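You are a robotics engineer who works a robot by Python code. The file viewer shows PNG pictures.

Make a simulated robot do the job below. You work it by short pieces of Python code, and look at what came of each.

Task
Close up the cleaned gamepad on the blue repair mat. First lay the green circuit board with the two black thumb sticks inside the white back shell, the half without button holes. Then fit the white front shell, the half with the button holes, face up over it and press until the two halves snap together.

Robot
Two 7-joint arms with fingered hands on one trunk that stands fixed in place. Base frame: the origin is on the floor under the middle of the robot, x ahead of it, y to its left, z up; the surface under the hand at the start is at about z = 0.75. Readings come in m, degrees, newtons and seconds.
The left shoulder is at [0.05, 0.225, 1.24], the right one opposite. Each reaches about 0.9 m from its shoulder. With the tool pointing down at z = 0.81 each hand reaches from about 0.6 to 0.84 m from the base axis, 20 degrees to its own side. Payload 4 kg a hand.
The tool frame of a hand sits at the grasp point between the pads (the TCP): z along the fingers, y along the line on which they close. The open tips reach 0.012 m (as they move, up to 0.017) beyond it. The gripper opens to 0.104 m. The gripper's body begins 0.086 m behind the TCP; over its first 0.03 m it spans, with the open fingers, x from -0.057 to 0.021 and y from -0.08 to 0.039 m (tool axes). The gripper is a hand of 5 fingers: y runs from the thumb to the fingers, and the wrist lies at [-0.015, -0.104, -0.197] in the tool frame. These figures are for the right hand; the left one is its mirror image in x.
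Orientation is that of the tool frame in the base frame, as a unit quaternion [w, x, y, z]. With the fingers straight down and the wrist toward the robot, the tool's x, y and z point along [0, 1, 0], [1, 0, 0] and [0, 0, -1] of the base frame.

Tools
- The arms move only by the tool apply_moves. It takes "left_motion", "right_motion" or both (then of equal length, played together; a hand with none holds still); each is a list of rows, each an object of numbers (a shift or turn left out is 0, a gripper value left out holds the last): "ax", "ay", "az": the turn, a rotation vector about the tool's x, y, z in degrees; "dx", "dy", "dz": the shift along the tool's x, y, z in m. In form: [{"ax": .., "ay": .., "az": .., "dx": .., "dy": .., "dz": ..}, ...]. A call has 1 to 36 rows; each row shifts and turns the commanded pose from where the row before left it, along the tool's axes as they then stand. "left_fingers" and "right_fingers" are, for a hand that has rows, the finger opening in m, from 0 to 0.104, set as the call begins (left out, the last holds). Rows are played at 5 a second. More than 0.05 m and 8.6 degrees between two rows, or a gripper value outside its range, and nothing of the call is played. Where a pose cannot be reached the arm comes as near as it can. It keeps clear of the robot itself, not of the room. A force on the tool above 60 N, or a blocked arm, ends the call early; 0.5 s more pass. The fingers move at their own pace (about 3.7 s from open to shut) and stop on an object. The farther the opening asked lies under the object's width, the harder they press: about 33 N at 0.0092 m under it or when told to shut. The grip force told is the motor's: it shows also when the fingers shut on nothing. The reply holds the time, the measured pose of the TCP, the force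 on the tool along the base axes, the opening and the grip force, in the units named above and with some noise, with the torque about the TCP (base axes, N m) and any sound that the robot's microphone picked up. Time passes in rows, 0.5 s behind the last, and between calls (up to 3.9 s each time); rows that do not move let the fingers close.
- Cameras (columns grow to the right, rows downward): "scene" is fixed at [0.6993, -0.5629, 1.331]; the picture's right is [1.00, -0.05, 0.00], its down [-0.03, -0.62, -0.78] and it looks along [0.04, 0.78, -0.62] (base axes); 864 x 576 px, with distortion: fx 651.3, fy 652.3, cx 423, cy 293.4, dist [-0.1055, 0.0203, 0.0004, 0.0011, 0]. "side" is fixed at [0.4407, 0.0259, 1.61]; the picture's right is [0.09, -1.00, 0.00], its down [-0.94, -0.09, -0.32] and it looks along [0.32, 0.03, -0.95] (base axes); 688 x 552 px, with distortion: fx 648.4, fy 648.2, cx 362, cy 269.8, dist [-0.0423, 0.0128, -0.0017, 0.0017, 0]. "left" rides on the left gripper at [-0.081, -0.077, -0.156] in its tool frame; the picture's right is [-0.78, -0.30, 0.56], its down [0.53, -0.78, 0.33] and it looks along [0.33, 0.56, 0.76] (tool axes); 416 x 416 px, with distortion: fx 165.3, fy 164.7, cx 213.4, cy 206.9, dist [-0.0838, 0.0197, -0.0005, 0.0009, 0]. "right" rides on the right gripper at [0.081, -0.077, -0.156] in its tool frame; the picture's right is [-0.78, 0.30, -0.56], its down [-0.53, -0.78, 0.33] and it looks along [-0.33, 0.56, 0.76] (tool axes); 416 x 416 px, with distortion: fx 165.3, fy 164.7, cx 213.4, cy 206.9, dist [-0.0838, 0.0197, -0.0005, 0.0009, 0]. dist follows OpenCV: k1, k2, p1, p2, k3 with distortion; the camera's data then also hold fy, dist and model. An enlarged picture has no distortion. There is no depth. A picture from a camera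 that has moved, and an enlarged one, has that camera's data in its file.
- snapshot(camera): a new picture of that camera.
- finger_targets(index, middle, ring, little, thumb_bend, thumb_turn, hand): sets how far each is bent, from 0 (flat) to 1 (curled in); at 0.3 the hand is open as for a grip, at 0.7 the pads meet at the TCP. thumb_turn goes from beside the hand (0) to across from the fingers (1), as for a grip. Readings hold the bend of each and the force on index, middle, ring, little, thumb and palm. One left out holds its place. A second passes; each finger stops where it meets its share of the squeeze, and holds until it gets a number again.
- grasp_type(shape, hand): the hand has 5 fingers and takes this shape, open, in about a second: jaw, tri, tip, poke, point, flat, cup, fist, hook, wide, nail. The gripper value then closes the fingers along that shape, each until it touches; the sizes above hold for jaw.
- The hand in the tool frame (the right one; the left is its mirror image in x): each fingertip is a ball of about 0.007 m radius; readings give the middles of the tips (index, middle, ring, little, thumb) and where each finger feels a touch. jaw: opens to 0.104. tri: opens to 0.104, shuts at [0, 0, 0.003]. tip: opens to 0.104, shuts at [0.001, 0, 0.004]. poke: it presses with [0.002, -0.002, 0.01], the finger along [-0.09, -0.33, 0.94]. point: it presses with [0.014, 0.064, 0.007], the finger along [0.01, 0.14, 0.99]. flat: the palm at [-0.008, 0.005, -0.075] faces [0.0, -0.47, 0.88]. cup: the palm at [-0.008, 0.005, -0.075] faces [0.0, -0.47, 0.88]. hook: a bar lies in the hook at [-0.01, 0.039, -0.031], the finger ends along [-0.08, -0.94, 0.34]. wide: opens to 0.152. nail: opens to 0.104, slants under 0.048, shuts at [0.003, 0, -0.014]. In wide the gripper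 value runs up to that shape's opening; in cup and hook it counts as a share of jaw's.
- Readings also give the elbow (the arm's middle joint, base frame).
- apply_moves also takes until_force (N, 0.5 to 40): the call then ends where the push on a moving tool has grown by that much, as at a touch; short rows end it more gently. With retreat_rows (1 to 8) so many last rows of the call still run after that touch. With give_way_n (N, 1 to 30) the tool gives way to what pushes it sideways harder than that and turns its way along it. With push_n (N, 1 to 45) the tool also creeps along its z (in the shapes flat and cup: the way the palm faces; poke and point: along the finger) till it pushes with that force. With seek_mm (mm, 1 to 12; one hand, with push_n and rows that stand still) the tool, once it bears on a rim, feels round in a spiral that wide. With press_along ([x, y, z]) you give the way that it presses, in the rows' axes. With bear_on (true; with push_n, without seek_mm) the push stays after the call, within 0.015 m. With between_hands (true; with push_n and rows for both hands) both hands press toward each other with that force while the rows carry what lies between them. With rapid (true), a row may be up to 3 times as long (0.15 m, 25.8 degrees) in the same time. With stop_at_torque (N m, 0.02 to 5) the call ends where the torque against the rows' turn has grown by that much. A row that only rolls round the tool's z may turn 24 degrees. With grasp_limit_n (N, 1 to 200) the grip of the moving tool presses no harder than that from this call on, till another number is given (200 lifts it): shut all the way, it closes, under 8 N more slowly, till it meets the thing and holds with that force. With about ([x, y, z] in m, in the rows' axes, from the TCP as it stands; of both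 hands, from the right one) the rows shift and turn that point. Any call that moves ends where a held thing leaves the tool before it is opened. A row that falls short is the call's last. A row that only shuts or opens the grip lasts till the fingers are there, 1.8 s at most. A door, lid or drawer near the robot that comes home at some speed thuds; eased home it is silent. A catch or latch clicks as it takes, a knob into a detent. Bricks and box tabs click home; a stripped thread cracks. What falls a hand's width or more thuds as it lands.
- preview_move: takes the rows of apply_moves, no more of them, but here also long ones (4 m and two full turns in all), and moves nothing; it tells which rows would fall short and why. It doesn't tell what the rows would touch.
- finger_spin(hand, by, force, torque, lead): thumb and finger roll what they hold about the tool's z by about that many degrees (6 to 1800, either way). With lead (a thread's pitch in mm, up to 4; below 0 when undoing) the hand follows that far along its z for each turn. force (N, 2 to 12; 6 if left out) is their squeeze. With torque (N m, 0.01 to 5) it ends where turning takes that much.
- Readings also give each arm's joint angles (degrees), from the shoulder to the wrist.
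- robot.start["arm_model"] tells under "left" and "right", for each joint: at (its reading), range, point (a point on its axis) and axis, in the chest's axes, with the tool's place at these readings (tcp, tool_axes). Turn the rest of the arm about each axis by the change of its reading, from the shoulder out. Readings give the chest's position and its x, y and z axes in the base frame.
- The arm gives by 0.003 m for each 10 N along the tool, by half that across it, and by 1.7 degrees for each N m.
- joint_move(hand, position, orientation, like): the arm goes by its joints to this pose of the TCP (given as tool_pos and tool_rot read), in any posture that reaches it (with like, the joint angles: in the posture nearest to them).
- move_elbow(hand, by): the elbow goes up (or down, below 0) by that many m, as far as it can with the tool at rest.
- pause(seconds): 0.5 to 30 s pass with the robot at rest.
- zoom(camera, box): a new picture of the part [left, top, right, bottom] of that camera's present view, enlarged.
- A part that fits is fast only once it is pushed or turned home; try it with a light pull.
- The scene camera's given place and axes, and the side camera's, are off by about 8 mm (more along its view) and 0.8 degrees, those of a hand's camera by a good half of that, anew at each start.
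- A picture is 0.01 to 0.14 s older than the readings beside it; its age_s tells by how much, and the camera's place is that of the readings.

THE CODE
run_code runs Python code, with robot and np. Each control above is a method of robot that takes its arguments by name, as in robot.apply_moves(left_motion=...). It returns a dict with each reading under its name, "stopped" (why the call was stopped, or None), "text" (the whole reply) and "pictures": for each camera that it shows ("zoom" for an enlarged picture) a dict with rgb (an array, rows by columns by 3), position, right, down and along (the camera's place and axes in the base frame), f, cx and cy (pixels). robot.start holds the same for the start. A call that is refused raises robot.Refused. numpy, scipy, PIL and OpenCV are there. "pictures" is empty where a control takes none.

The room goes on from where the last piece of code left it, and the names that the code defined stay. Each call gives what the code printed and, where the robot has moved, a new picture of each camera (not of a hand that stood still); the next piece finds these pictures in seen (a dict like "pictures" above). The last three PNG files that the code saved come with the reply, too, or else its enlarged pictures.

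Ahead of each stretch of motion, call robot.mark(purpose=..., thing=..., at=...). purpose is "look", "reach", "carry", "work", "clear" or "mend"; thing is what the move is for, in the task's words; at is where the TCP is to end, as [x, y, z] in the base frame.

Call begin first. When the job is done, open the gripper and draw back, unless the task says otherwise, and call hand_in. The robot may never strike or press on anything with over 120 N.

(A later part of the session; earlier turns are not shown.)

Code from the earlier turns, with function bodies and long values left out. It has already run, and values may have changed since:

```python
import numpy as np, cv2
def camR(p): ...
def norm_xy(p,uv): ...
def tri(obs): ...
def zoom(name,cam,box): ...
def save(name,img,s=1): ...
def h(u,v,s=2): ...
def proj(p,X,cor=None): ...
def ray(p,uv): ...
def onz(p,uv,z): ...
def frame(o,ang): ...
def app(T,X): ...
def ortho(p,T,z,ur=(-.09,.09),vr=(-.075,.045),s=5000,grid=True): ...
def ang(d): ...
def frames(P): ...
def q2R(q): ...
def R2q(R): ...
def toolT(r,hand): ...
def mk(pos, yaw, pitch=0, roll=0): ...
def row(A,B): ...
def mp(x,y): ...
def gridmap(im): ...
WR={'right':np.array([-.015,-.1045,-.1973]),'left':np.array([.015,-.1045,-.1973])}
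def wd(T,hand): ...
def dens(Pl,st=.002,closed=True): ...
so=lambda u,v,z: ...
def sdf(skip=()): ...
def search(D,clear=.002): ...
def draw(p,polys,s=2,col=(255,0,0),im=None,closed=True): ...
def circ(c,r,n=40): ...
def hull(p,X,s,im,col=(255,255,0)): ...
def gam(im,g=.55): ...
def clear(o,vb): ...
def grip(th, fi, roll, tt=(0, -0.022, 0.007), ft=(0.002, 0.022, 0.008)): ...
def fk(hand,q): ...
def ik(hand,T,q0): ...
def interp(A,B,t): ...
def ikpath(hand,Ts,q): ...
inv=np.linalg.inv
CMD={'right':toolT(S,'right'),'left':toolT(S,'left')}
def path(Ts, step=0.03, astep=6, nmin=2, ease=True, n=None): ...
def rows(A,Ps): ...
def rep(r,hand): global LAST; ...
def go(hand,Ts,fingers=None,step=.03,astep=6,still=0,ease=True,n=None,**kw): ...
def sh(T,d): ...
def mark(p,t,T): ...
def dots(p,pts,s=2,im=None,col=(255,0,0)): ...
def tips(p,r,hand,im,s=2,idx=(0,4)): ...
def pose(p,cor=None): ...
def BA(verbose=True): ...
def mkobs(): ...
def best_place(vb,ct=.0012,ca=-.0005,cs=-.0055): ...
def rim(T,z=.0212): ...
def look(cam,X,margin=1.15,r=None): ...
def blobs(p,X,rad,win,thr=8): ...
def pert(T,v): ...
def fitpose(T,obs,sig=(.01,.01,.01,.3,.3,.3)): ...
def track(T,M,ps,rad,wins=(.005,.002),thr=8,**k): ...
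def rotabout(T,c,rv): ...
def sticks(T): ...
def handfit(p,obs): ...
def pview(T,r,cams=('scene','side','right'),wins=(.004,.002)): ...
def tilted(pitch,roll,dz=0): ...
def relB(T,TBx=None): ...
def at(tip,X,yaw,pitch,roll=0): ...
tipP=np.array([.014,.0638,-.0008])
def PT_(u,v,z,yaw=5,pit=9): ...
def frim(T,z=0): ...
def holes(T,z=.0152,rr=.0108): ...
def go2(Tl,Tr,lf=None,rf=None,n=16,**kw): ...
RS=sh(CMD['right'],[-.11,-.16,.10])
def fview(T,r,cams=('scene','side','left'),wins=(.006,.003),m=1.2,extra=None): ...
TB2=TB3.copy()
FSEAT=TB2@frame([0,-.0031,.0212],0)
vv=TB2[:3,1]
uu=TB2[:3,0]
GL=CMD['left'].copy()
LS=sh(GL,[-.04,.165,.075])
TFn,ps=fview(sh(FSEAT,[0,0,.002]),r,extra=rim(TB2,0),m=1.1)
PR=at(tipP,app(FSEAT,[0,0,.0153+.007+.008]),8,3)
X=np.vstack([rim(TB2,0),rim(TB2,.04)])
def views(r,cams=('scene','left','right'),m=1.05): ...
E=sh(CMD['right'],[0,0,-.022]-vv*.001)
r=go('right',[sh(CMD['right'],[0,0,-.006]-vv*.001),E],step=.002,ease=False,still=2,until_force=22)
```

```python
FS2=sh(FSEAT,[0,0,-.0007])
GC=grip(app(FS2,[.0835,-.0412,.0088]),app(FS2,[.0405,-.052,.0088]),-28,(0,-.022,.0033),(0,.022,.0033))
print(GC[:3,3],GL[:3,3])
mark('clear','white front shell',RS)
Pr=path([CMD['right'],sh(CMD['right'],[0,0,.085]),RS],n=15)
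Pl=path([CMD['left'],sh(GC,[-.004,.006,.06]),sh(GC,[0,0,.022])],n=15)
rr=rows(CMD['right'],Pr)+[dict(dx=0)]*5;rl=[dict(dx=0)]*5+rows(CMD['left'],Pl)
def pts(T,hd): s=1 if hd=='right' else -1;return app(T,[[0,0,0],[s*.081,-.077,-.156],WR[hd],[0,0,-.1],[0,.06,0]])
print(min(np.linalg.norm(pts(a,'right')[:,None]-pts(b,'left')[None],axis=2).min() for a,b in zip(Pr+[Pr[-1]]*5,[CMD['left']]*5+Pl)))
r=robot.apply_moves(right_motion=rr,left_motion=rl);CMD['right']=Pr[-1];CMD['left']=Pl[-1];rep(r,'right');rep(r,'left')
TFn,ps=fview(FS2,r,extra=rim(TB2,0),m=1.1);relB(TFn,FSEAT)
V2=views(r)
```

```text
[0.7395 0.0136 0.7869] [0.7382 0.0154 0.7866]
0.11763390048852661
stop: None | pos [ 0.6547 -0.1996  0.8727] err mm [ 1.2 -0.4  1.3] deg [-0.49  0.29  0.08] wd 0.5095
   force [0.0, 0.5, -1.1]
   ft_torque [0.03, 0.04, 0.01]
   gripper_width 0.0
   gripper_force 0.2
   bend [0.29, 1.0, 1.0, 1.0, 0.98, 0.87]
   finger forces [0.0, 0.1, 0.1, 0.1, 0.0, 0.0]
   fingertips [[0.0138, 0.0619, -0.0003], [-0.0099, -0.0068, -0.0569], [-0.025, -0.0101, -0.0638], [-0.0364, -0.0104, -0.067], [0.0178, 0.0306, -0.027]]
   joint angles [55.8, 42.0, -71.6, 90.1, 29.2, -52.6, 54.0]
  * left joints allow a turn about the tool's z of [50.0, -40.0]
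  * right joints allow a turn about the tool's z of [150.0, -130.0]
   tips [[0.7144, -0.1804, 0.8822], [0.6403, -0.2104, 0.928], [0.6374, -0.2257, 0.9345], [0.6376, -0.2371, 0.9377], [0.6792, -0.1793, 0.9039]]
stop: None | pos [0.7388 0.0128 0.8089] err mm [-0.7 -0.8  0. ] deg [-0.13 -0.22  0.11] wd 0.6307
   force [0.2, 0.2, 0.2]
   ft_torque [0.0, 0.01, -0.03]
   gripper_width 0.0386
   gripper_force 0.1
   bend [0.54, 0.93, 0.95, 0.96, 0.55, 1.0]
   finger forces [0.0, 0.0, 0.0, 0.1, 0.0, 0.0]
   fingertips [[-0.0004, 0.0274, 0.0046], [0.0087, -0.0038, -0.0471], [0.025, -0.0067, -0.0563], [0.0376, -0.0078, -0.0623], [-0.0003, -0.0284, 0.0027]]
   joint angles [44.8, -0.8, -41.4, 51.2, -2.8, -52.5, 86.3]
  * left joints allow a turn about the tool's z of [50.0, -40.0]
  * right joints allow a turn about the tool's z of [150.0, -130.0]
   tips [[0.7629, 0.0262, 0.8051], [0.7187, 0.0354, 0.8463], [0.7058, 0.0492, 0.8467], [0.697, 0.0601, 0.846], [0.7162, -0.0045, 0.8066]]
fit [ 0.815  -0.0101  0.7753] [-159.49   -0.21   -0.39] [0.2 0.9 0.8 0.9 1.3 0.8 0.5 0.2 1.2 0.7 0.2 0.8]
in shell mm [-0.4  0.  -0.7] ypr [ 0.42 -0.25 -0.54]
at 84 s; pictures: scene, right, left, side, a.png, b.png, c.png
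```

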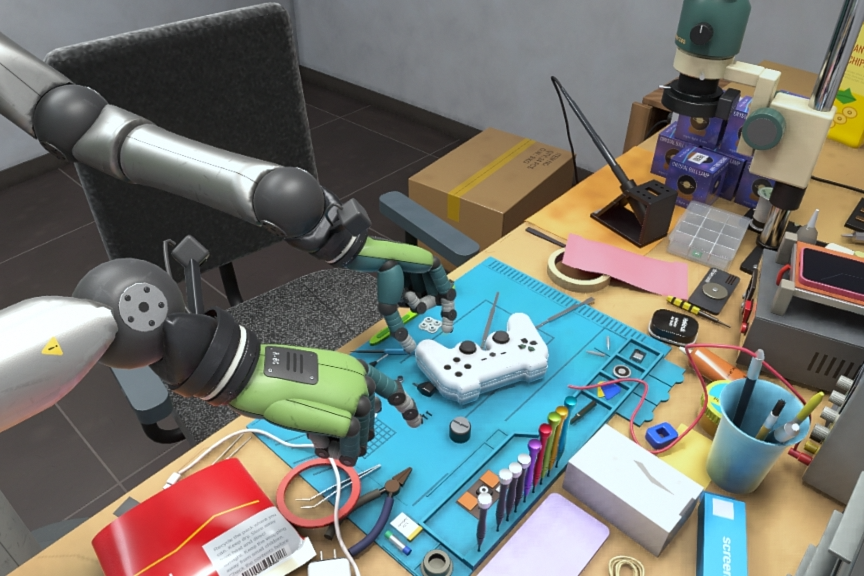

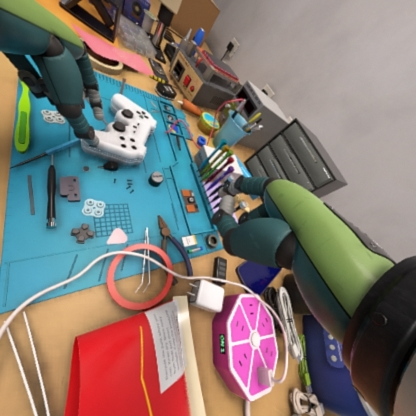

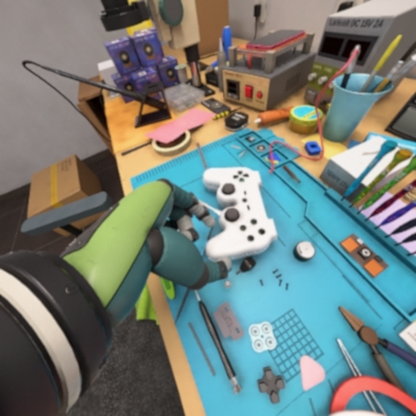

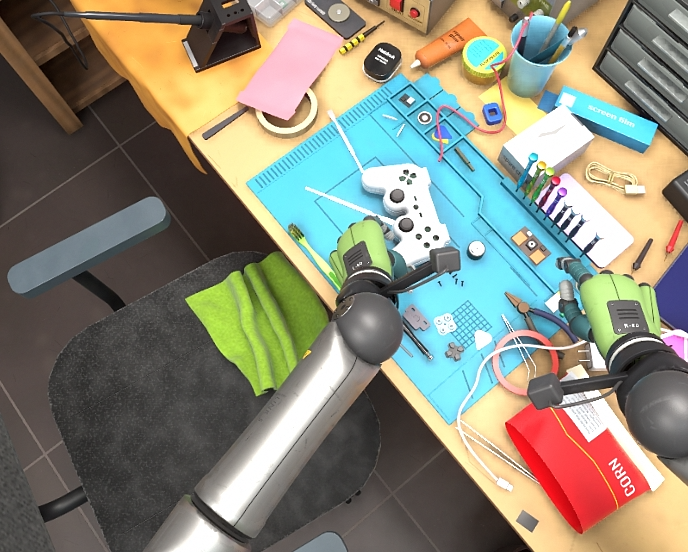

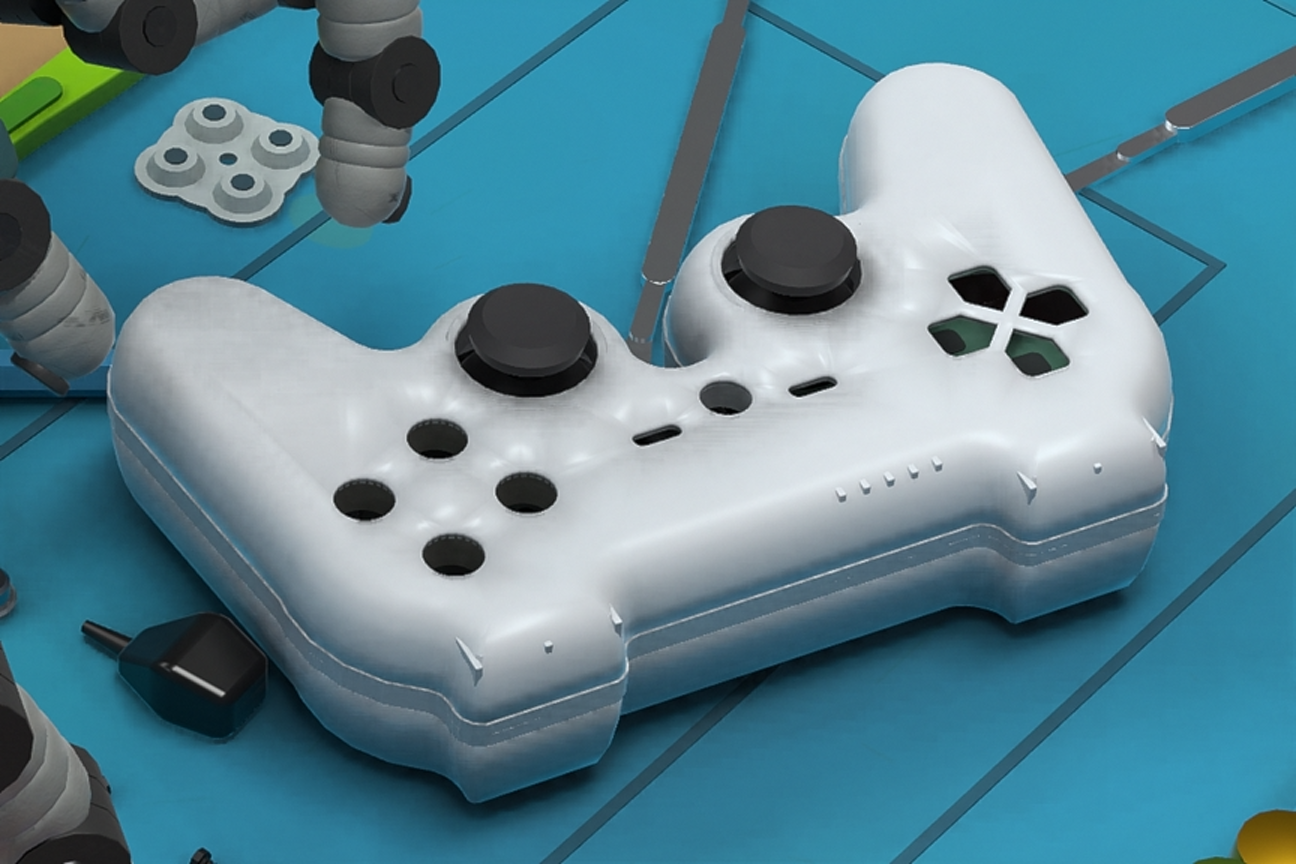

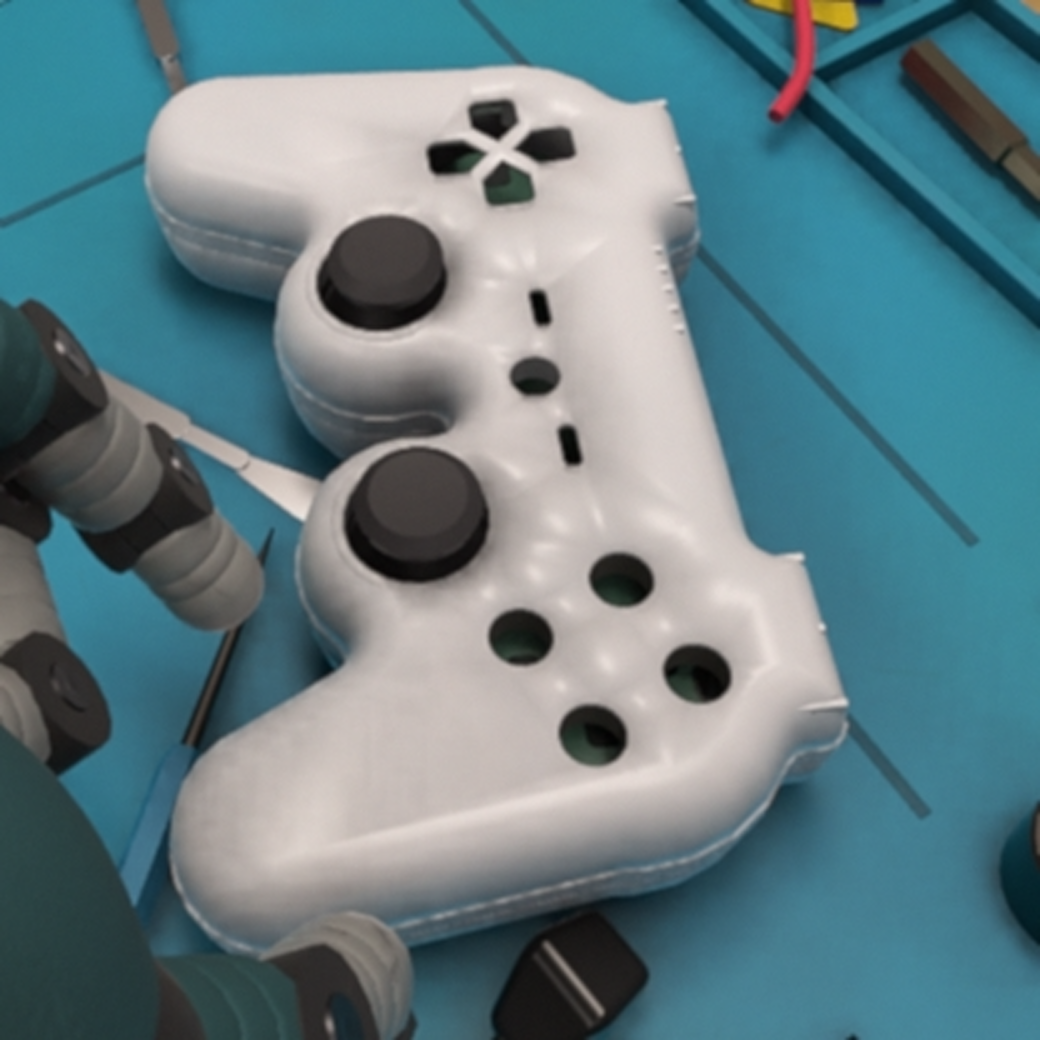

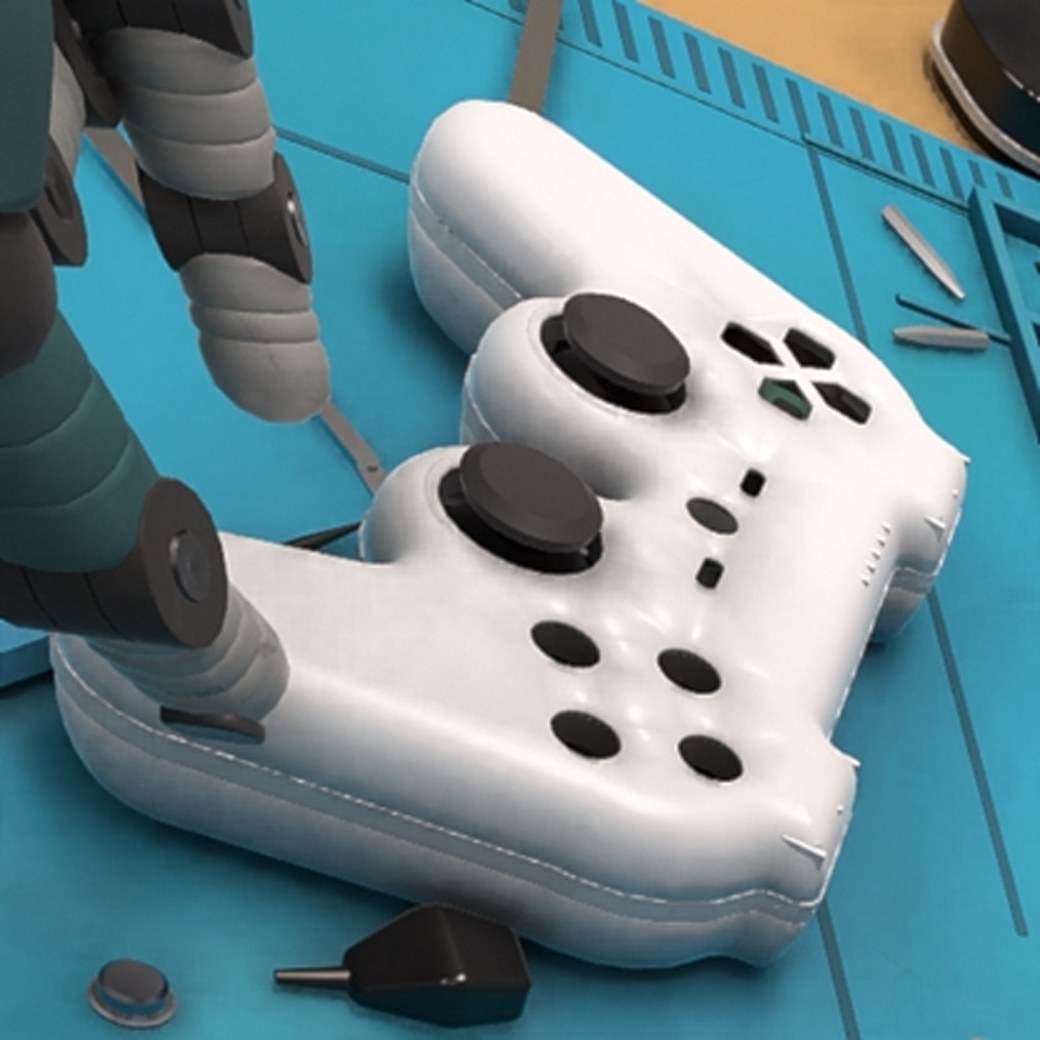

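```python
np.set_printoptions(precision=4,suppress=True)
print(CMD['left']); print(GC); print(LS); print(uu,vv)
print(r['text'] if isinstance(r,dict) and 'text' in r else None)
views(r)
```

```text
[[-0.4962  0.8271  0.264   0.7395]
 [ 0.7304  0.562  -0.3882  0.0136]
 [-0.4695  0.0002 -0.8829  0.8089]
 [ 0.      0.      0.      1.    ]]
[[-0.4962  0.8271  0.264   0.7395]
 [ 0.7304  0.562  -0.3882  0.0136]
 [-0.4695  0.0002 -0.8829  0.7869]
 [ 0.      0.      0.      1.    ]]
[[-0.501   0.8142  0.2933  0.6982]
 [ 0.7198  0.5802 -0.3812  0.1804]
 [-0.4806  0.0201 -0.8767  0.8616]
 [ 0.      0.      0.      1.    ]]
[-0.9391 -0.3436 -0.0009] [ 0.3436 -0.9391  0.0027]
time_s: 83.7
left_tool_pos: [0.7388, 0.0128, 0.8089]
left_tool_rot: [0.216, 0.453, 0.857, -0.113]
left_force: [0.2, 0.2, 0.2]
left_ft_torque: [0.0, 0.01, -0.03]
left_gripper_width: 0.0386
left_gripper_force: 0.1
left_shape: tip
left_bend: [0.54, 0.93, 0.95, 0.96, 0.55, 1.0]
left_finger forces: [0.0, 0.0, 0.0, 0.1, 0.0, 0.0]
left_fingertips: [[-0.0004, 0.0274, 0.0046], [0.0087, -0.0038, -0.0471], [0.025, -0.0067, -0.0563], [0.0376, -0.0078, -0.0623], [-0.0003, -0.0284, 0.0027]]
left_joint angles: [44.8, -0.8, -41.4, 51.2, -2.8, -52.5, 86.3]
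left_elbow: [0.3054, 0.2082, 1.0014]
right_tool_pos: [0.6547, -0.1996, 0.8727]
right_tool_rot: [0.054, 0.673, 0.736, 0.053]
right_force: [0.0, 0.5, -1.1]
right_ft_torque: [0.03, 0.04, 0.01]
right_gripper_width: 0.0
right_gripper_force: 0.2
right_shape: point
right_bend: [0.29, 1.0, 1.0, 1.0, 0.98, 0.87]
right_finger forces: [0.0, 0.1, 0.1, 0.1, 0.0, 0.0]
right_fingertips: [[0.0138, 0.0619, -0.0003], [-0.0099, -0.0068, -0.0569], [-0.025, -0.0101, -0.0638], [-0.0364, -0.0104, -0.067], [0.0178, 0.0306, -0.027]]
right_joint angles: [55.8, 42.0, -71.6, 90.1, 29.2, -52.6, 54.0]
right_elbow: [0.277, -0.4432, 1.0921]
left joints allow a turn about the tool's z of: [50.0, -40.0]
right joints allow a turn about the tool's z of: [150.0, -130.0]
chest position: [-0.0006, -0.0005, 1.2402]
chest axes: [[1.0, 0.0, 0.0], [0.0, 1.0, 0.0], [0.0, 0.0, 1.0]]
at 84 s; pictures: a.png, b.png, c.png
```

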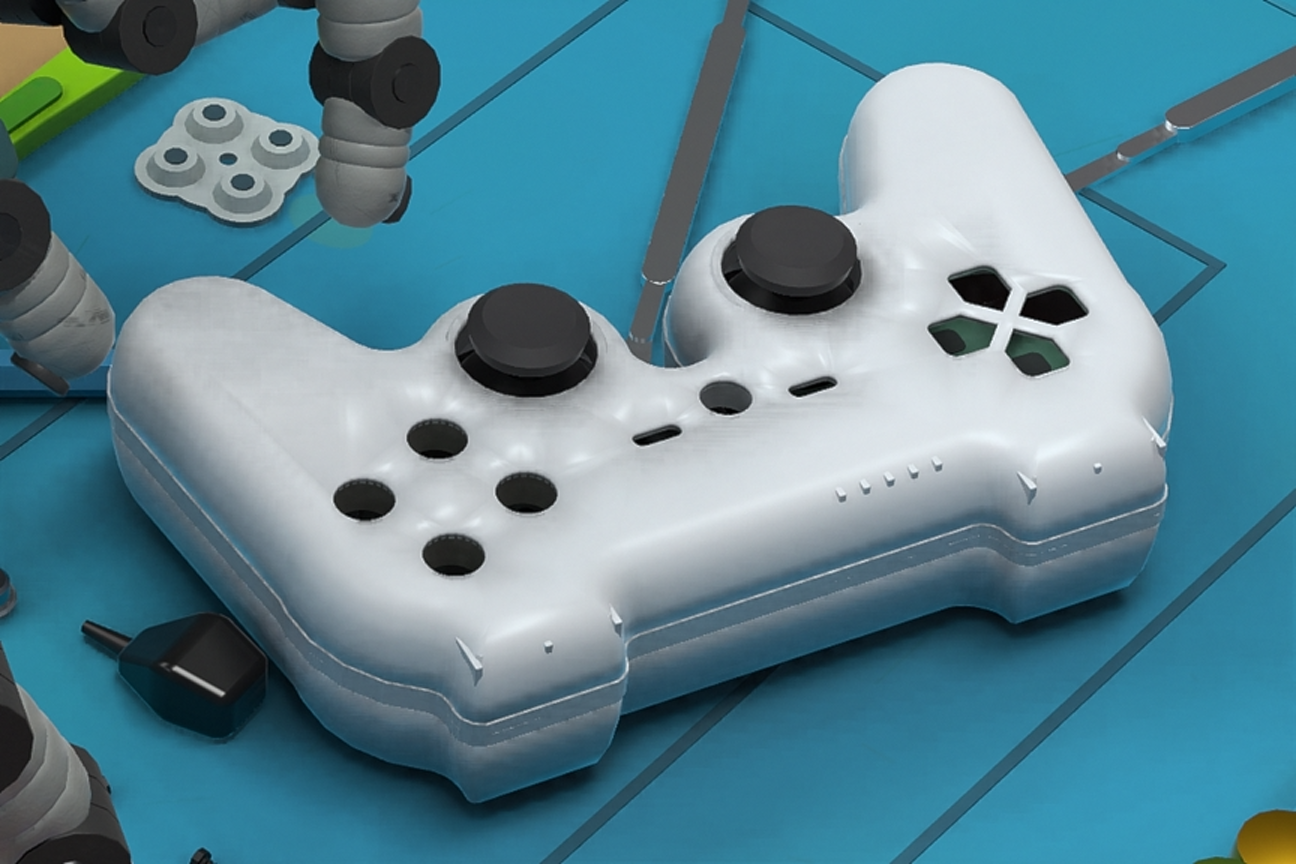

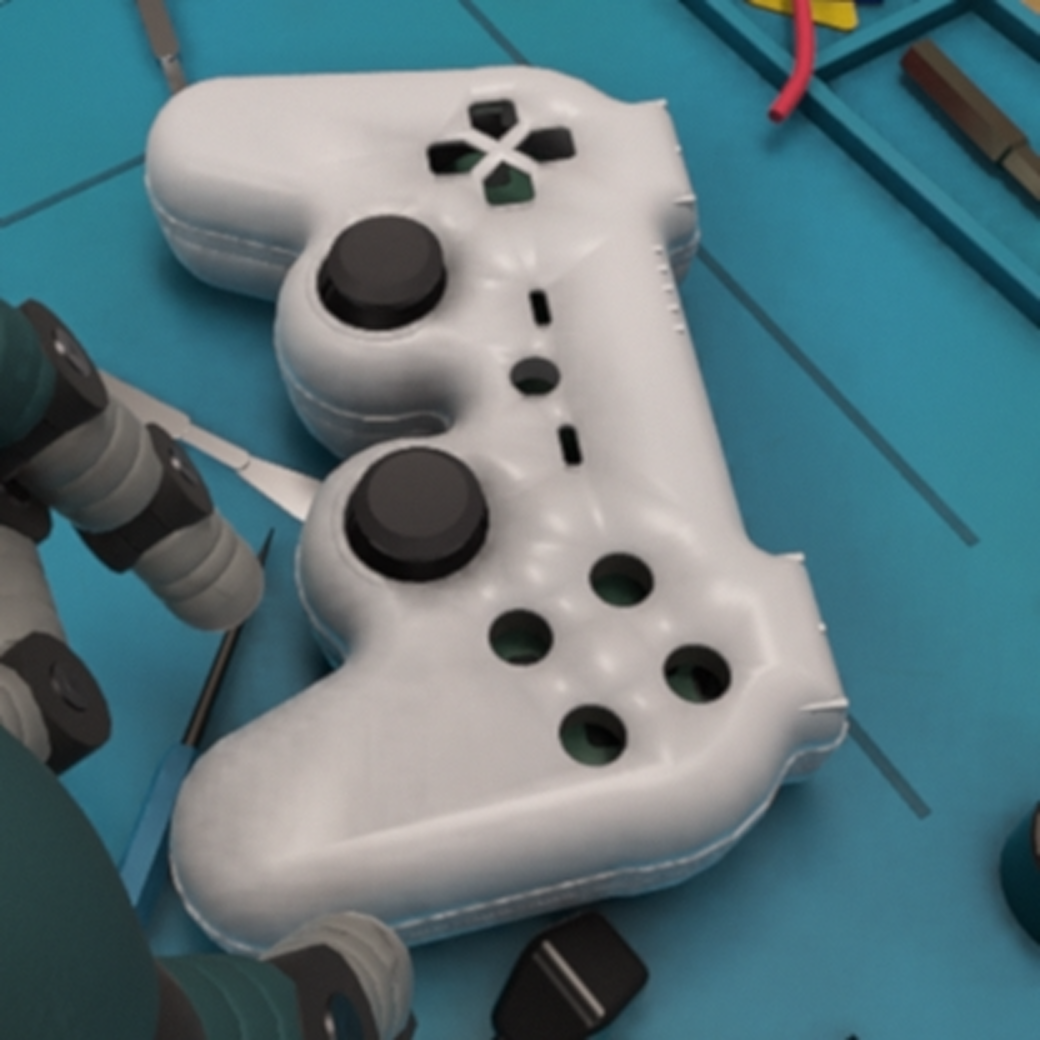

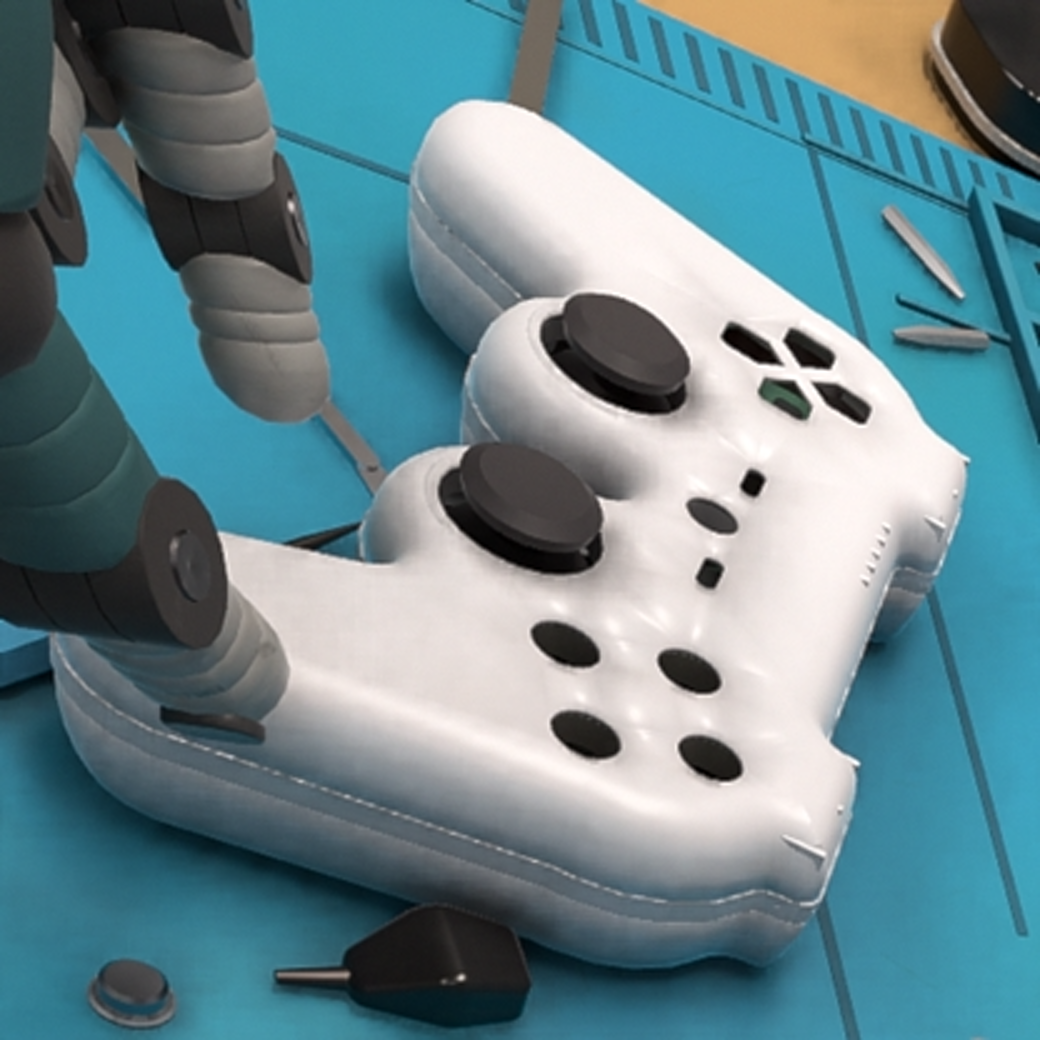

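```python
P0=views(r)
GC2=sh(GC,GC[:3,1]*0.001+np.array([0,0,-0.0006]))
mark('work','white front shell',GC2)
r=go('left',[GC2],step=.008,until_force=4)
P1=views(r)
```

```text
stop: None | pos [0.7394 0.0142 0.7859] err mm [-0.9  0.  -0.4] deg [-0.18 -0.32  0.13] wd 0.6407
   force [0.1, -1.0, 0.0]
   ft_torque [0.02, 0.01, 0.02]
   gripper_width 0.0386
   gripper_force 0.1
   bend [0.54, 0.93, 0.95, 0.96, 0.55, 1.0]
   finger forces [0.0, 0.0, 0.0, 0.0, 0.0, 0.0]
   fingertips [[-0.0004, 0.0274, 0.0046], [0.0087, -0.0038, -0.0471], [0.025, -0.0067, -0.0563], [0.0376, -0.0078, -0.0623], [-0.0003, -0.0284, 0.0027]]
   joint angles [44.8, -2.0, -41.4, 46.2, -4.1, -48.3, 87.4]
  * left joints allow a turn about the tool's z of [50.0, -40.0]
   tips [[0.7635, 0.0276, 0.7821], [0.7193, 0.0368, 0.8232], [0.7063, 0.0506, 0.8236], [0.6975, 0.0615, 0.8229], [0.7168, -0.0031, 0.7836]]
at 85 s; pictures: scene, left, side, a.png, b.png, c.png
```

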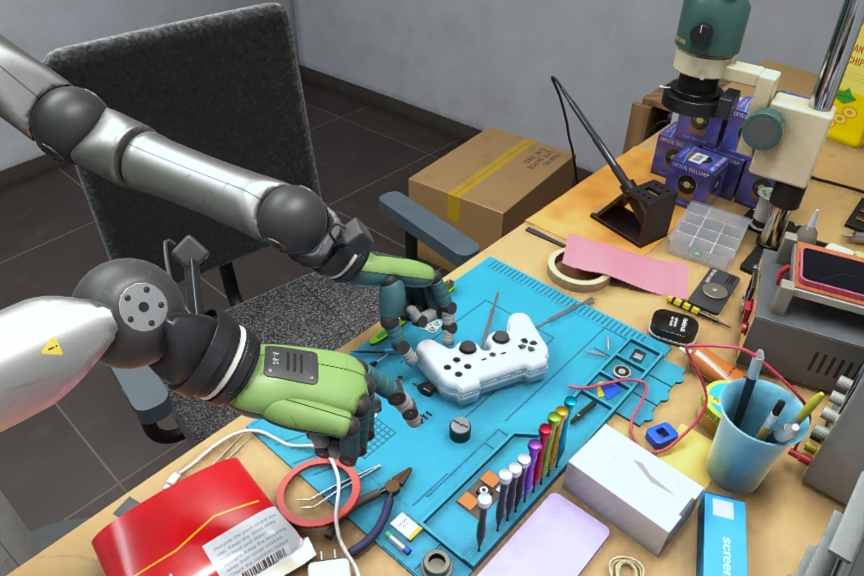

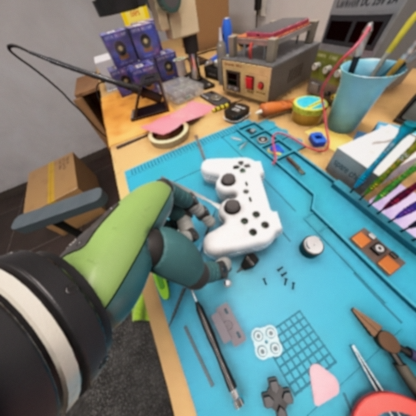

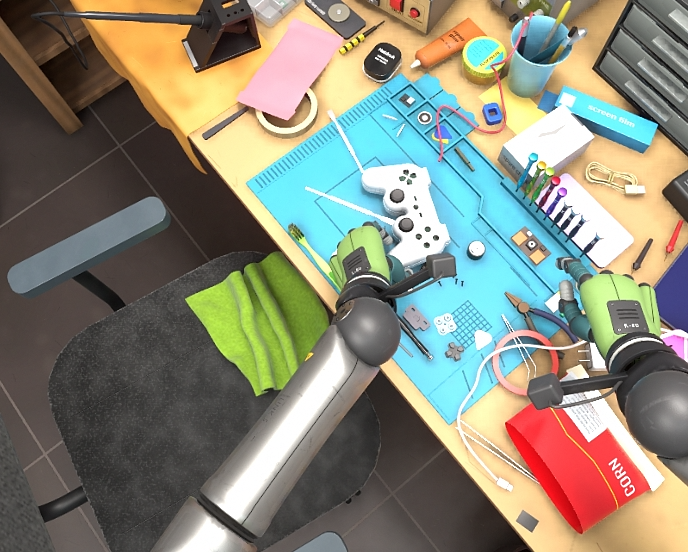

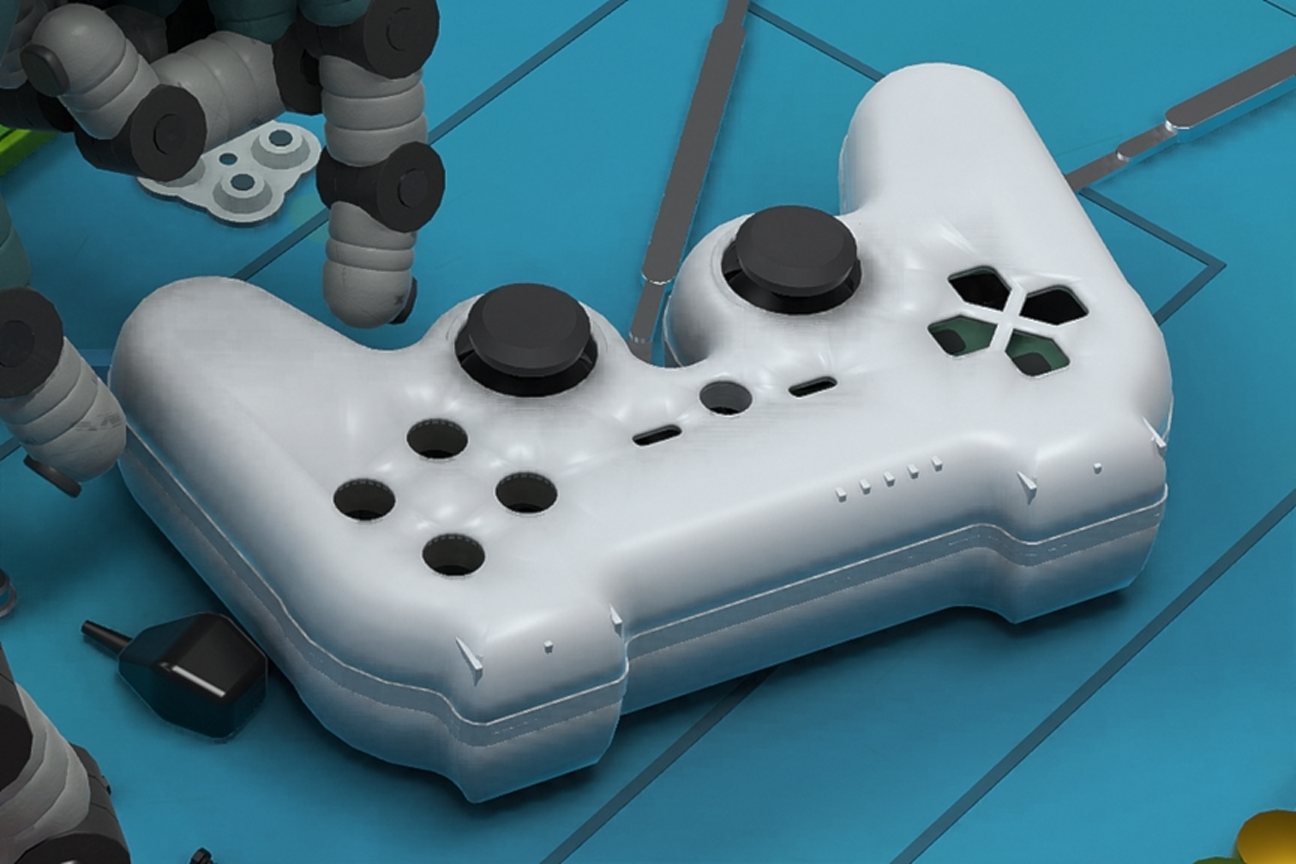

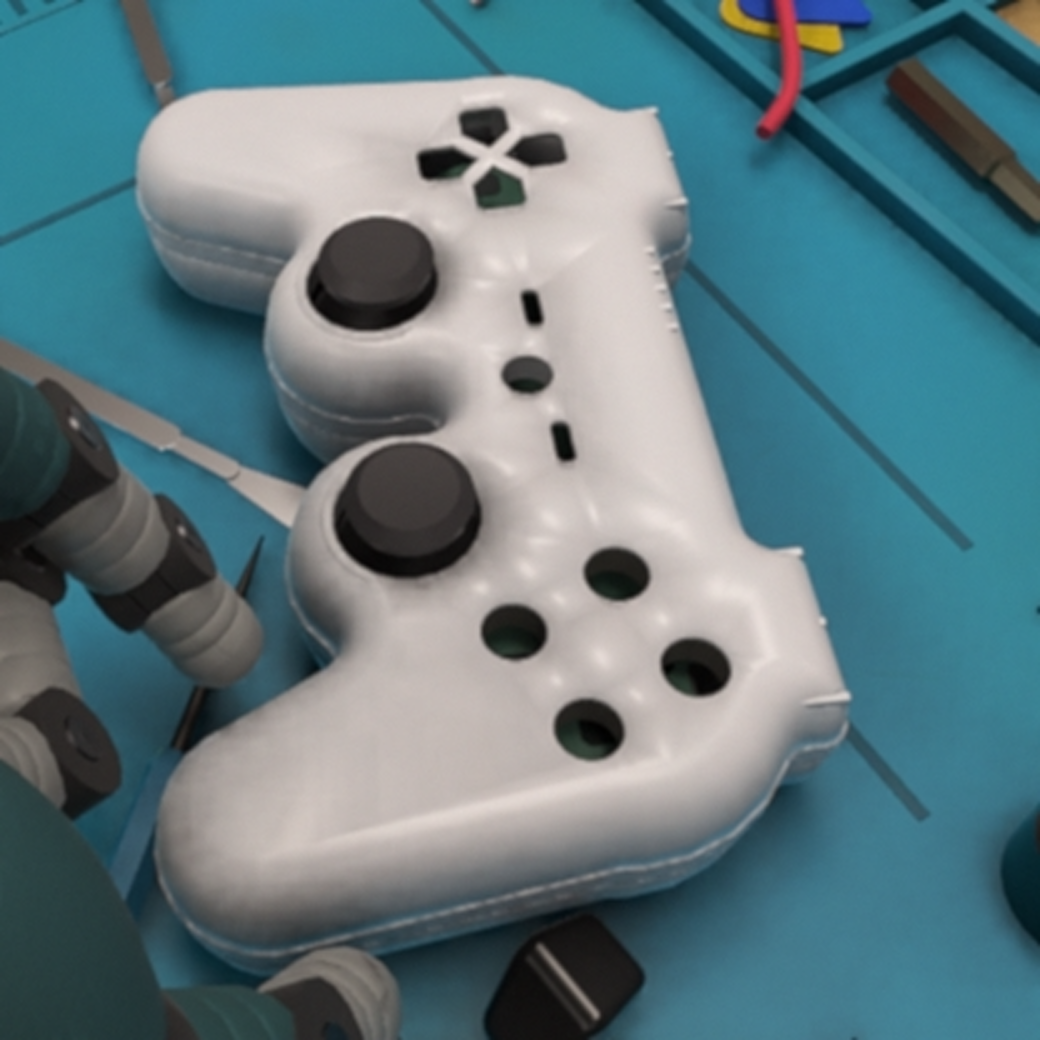

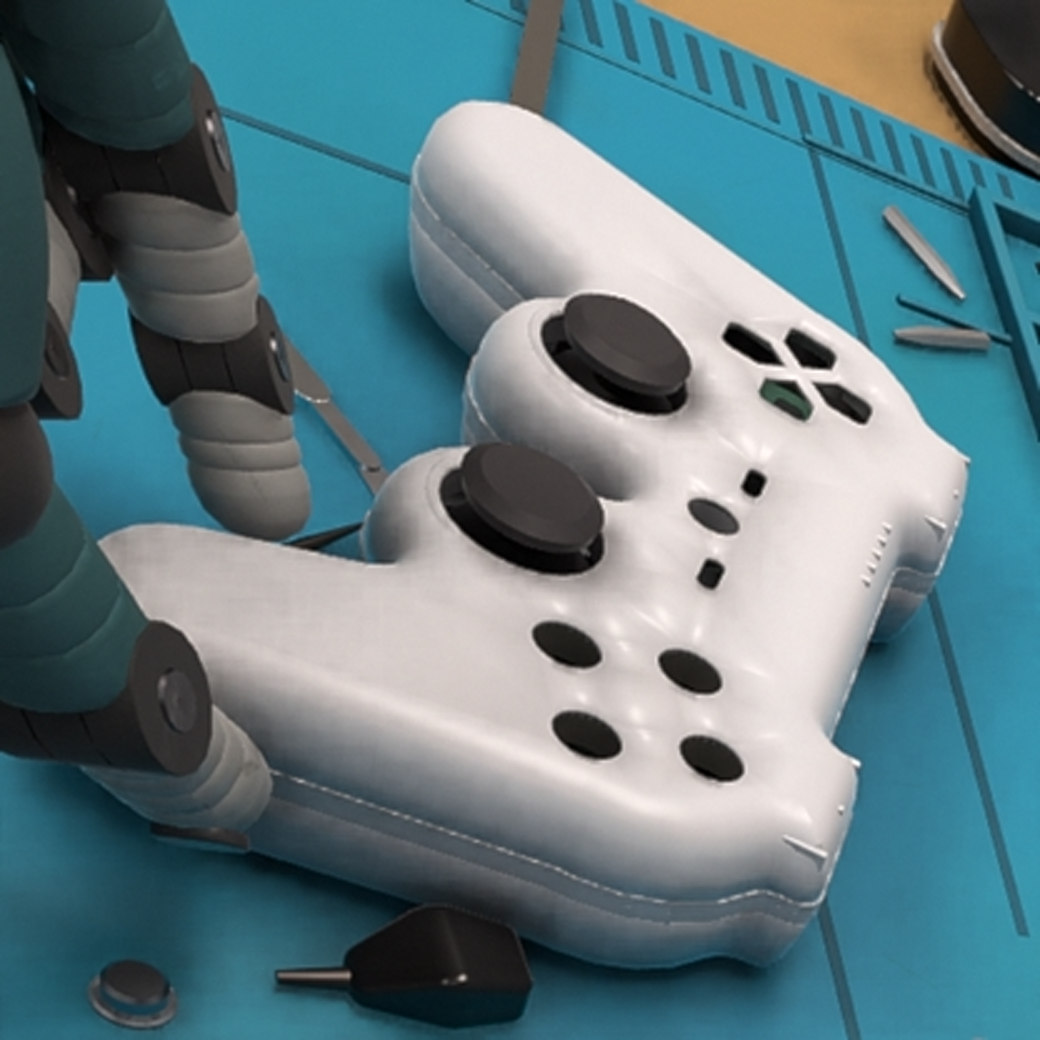

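```python
r=go('left',[],fingers=.02,still=3,grasp_limit_n=9)
P2=views(r)
```

```text
stop: None | pos [0.7394 0.0143 0.7858] err mm [-0.9  0.1 -0.5] deg [-0.01 -0.28  0.04] wd 0.6408
   force [-0.5, 1.1, 0.5]
   ft_torque [0.0, -0.06, 0.05]
   gripper_width 0.0245
   gripper_force 9.2
   bend [0.61, 0.98, 1.0, 1.0, 0.59, 1.0]
   finger forces [8.4, 0.0, 0.0, 0.0, 8.6, 0.0]
   fingertips [[-0.0002, 0.018, 0.0039], [0.0077, -0.0023, -0.0544], [0.0238, -0.007, -0.063], [0.036, -0.007, -0.067], [0.0002, -0.0214, 0.0028]]
   joint angles [44.8, -2.0, -41.5, 46.1, -4.2, -48.3, 87.5]
  * left_mean force [0.01, -0.04, 0.06]
  * left_touch [[-0.0016, 0.0137, 0.0048], None, None, None, [-0.0001, -0.0167, 0.0037]]
  * right_mean force [-0.03, -0.06, 0.14]
  * left joints allow a turn about the tool's z of [50.0, -40.0]
   tips [[0.7554, 0.0228, 0.7825], [0.7191, 0.0397, 0.8301], [0.7049, 0.0522, 0.8301], [0.6978, 0.0626, 0.8278], [0.7224, 0.0013, 0.7831]]
at 87 s; pictures: scene, left, side, a.png, b.png, c.png
```

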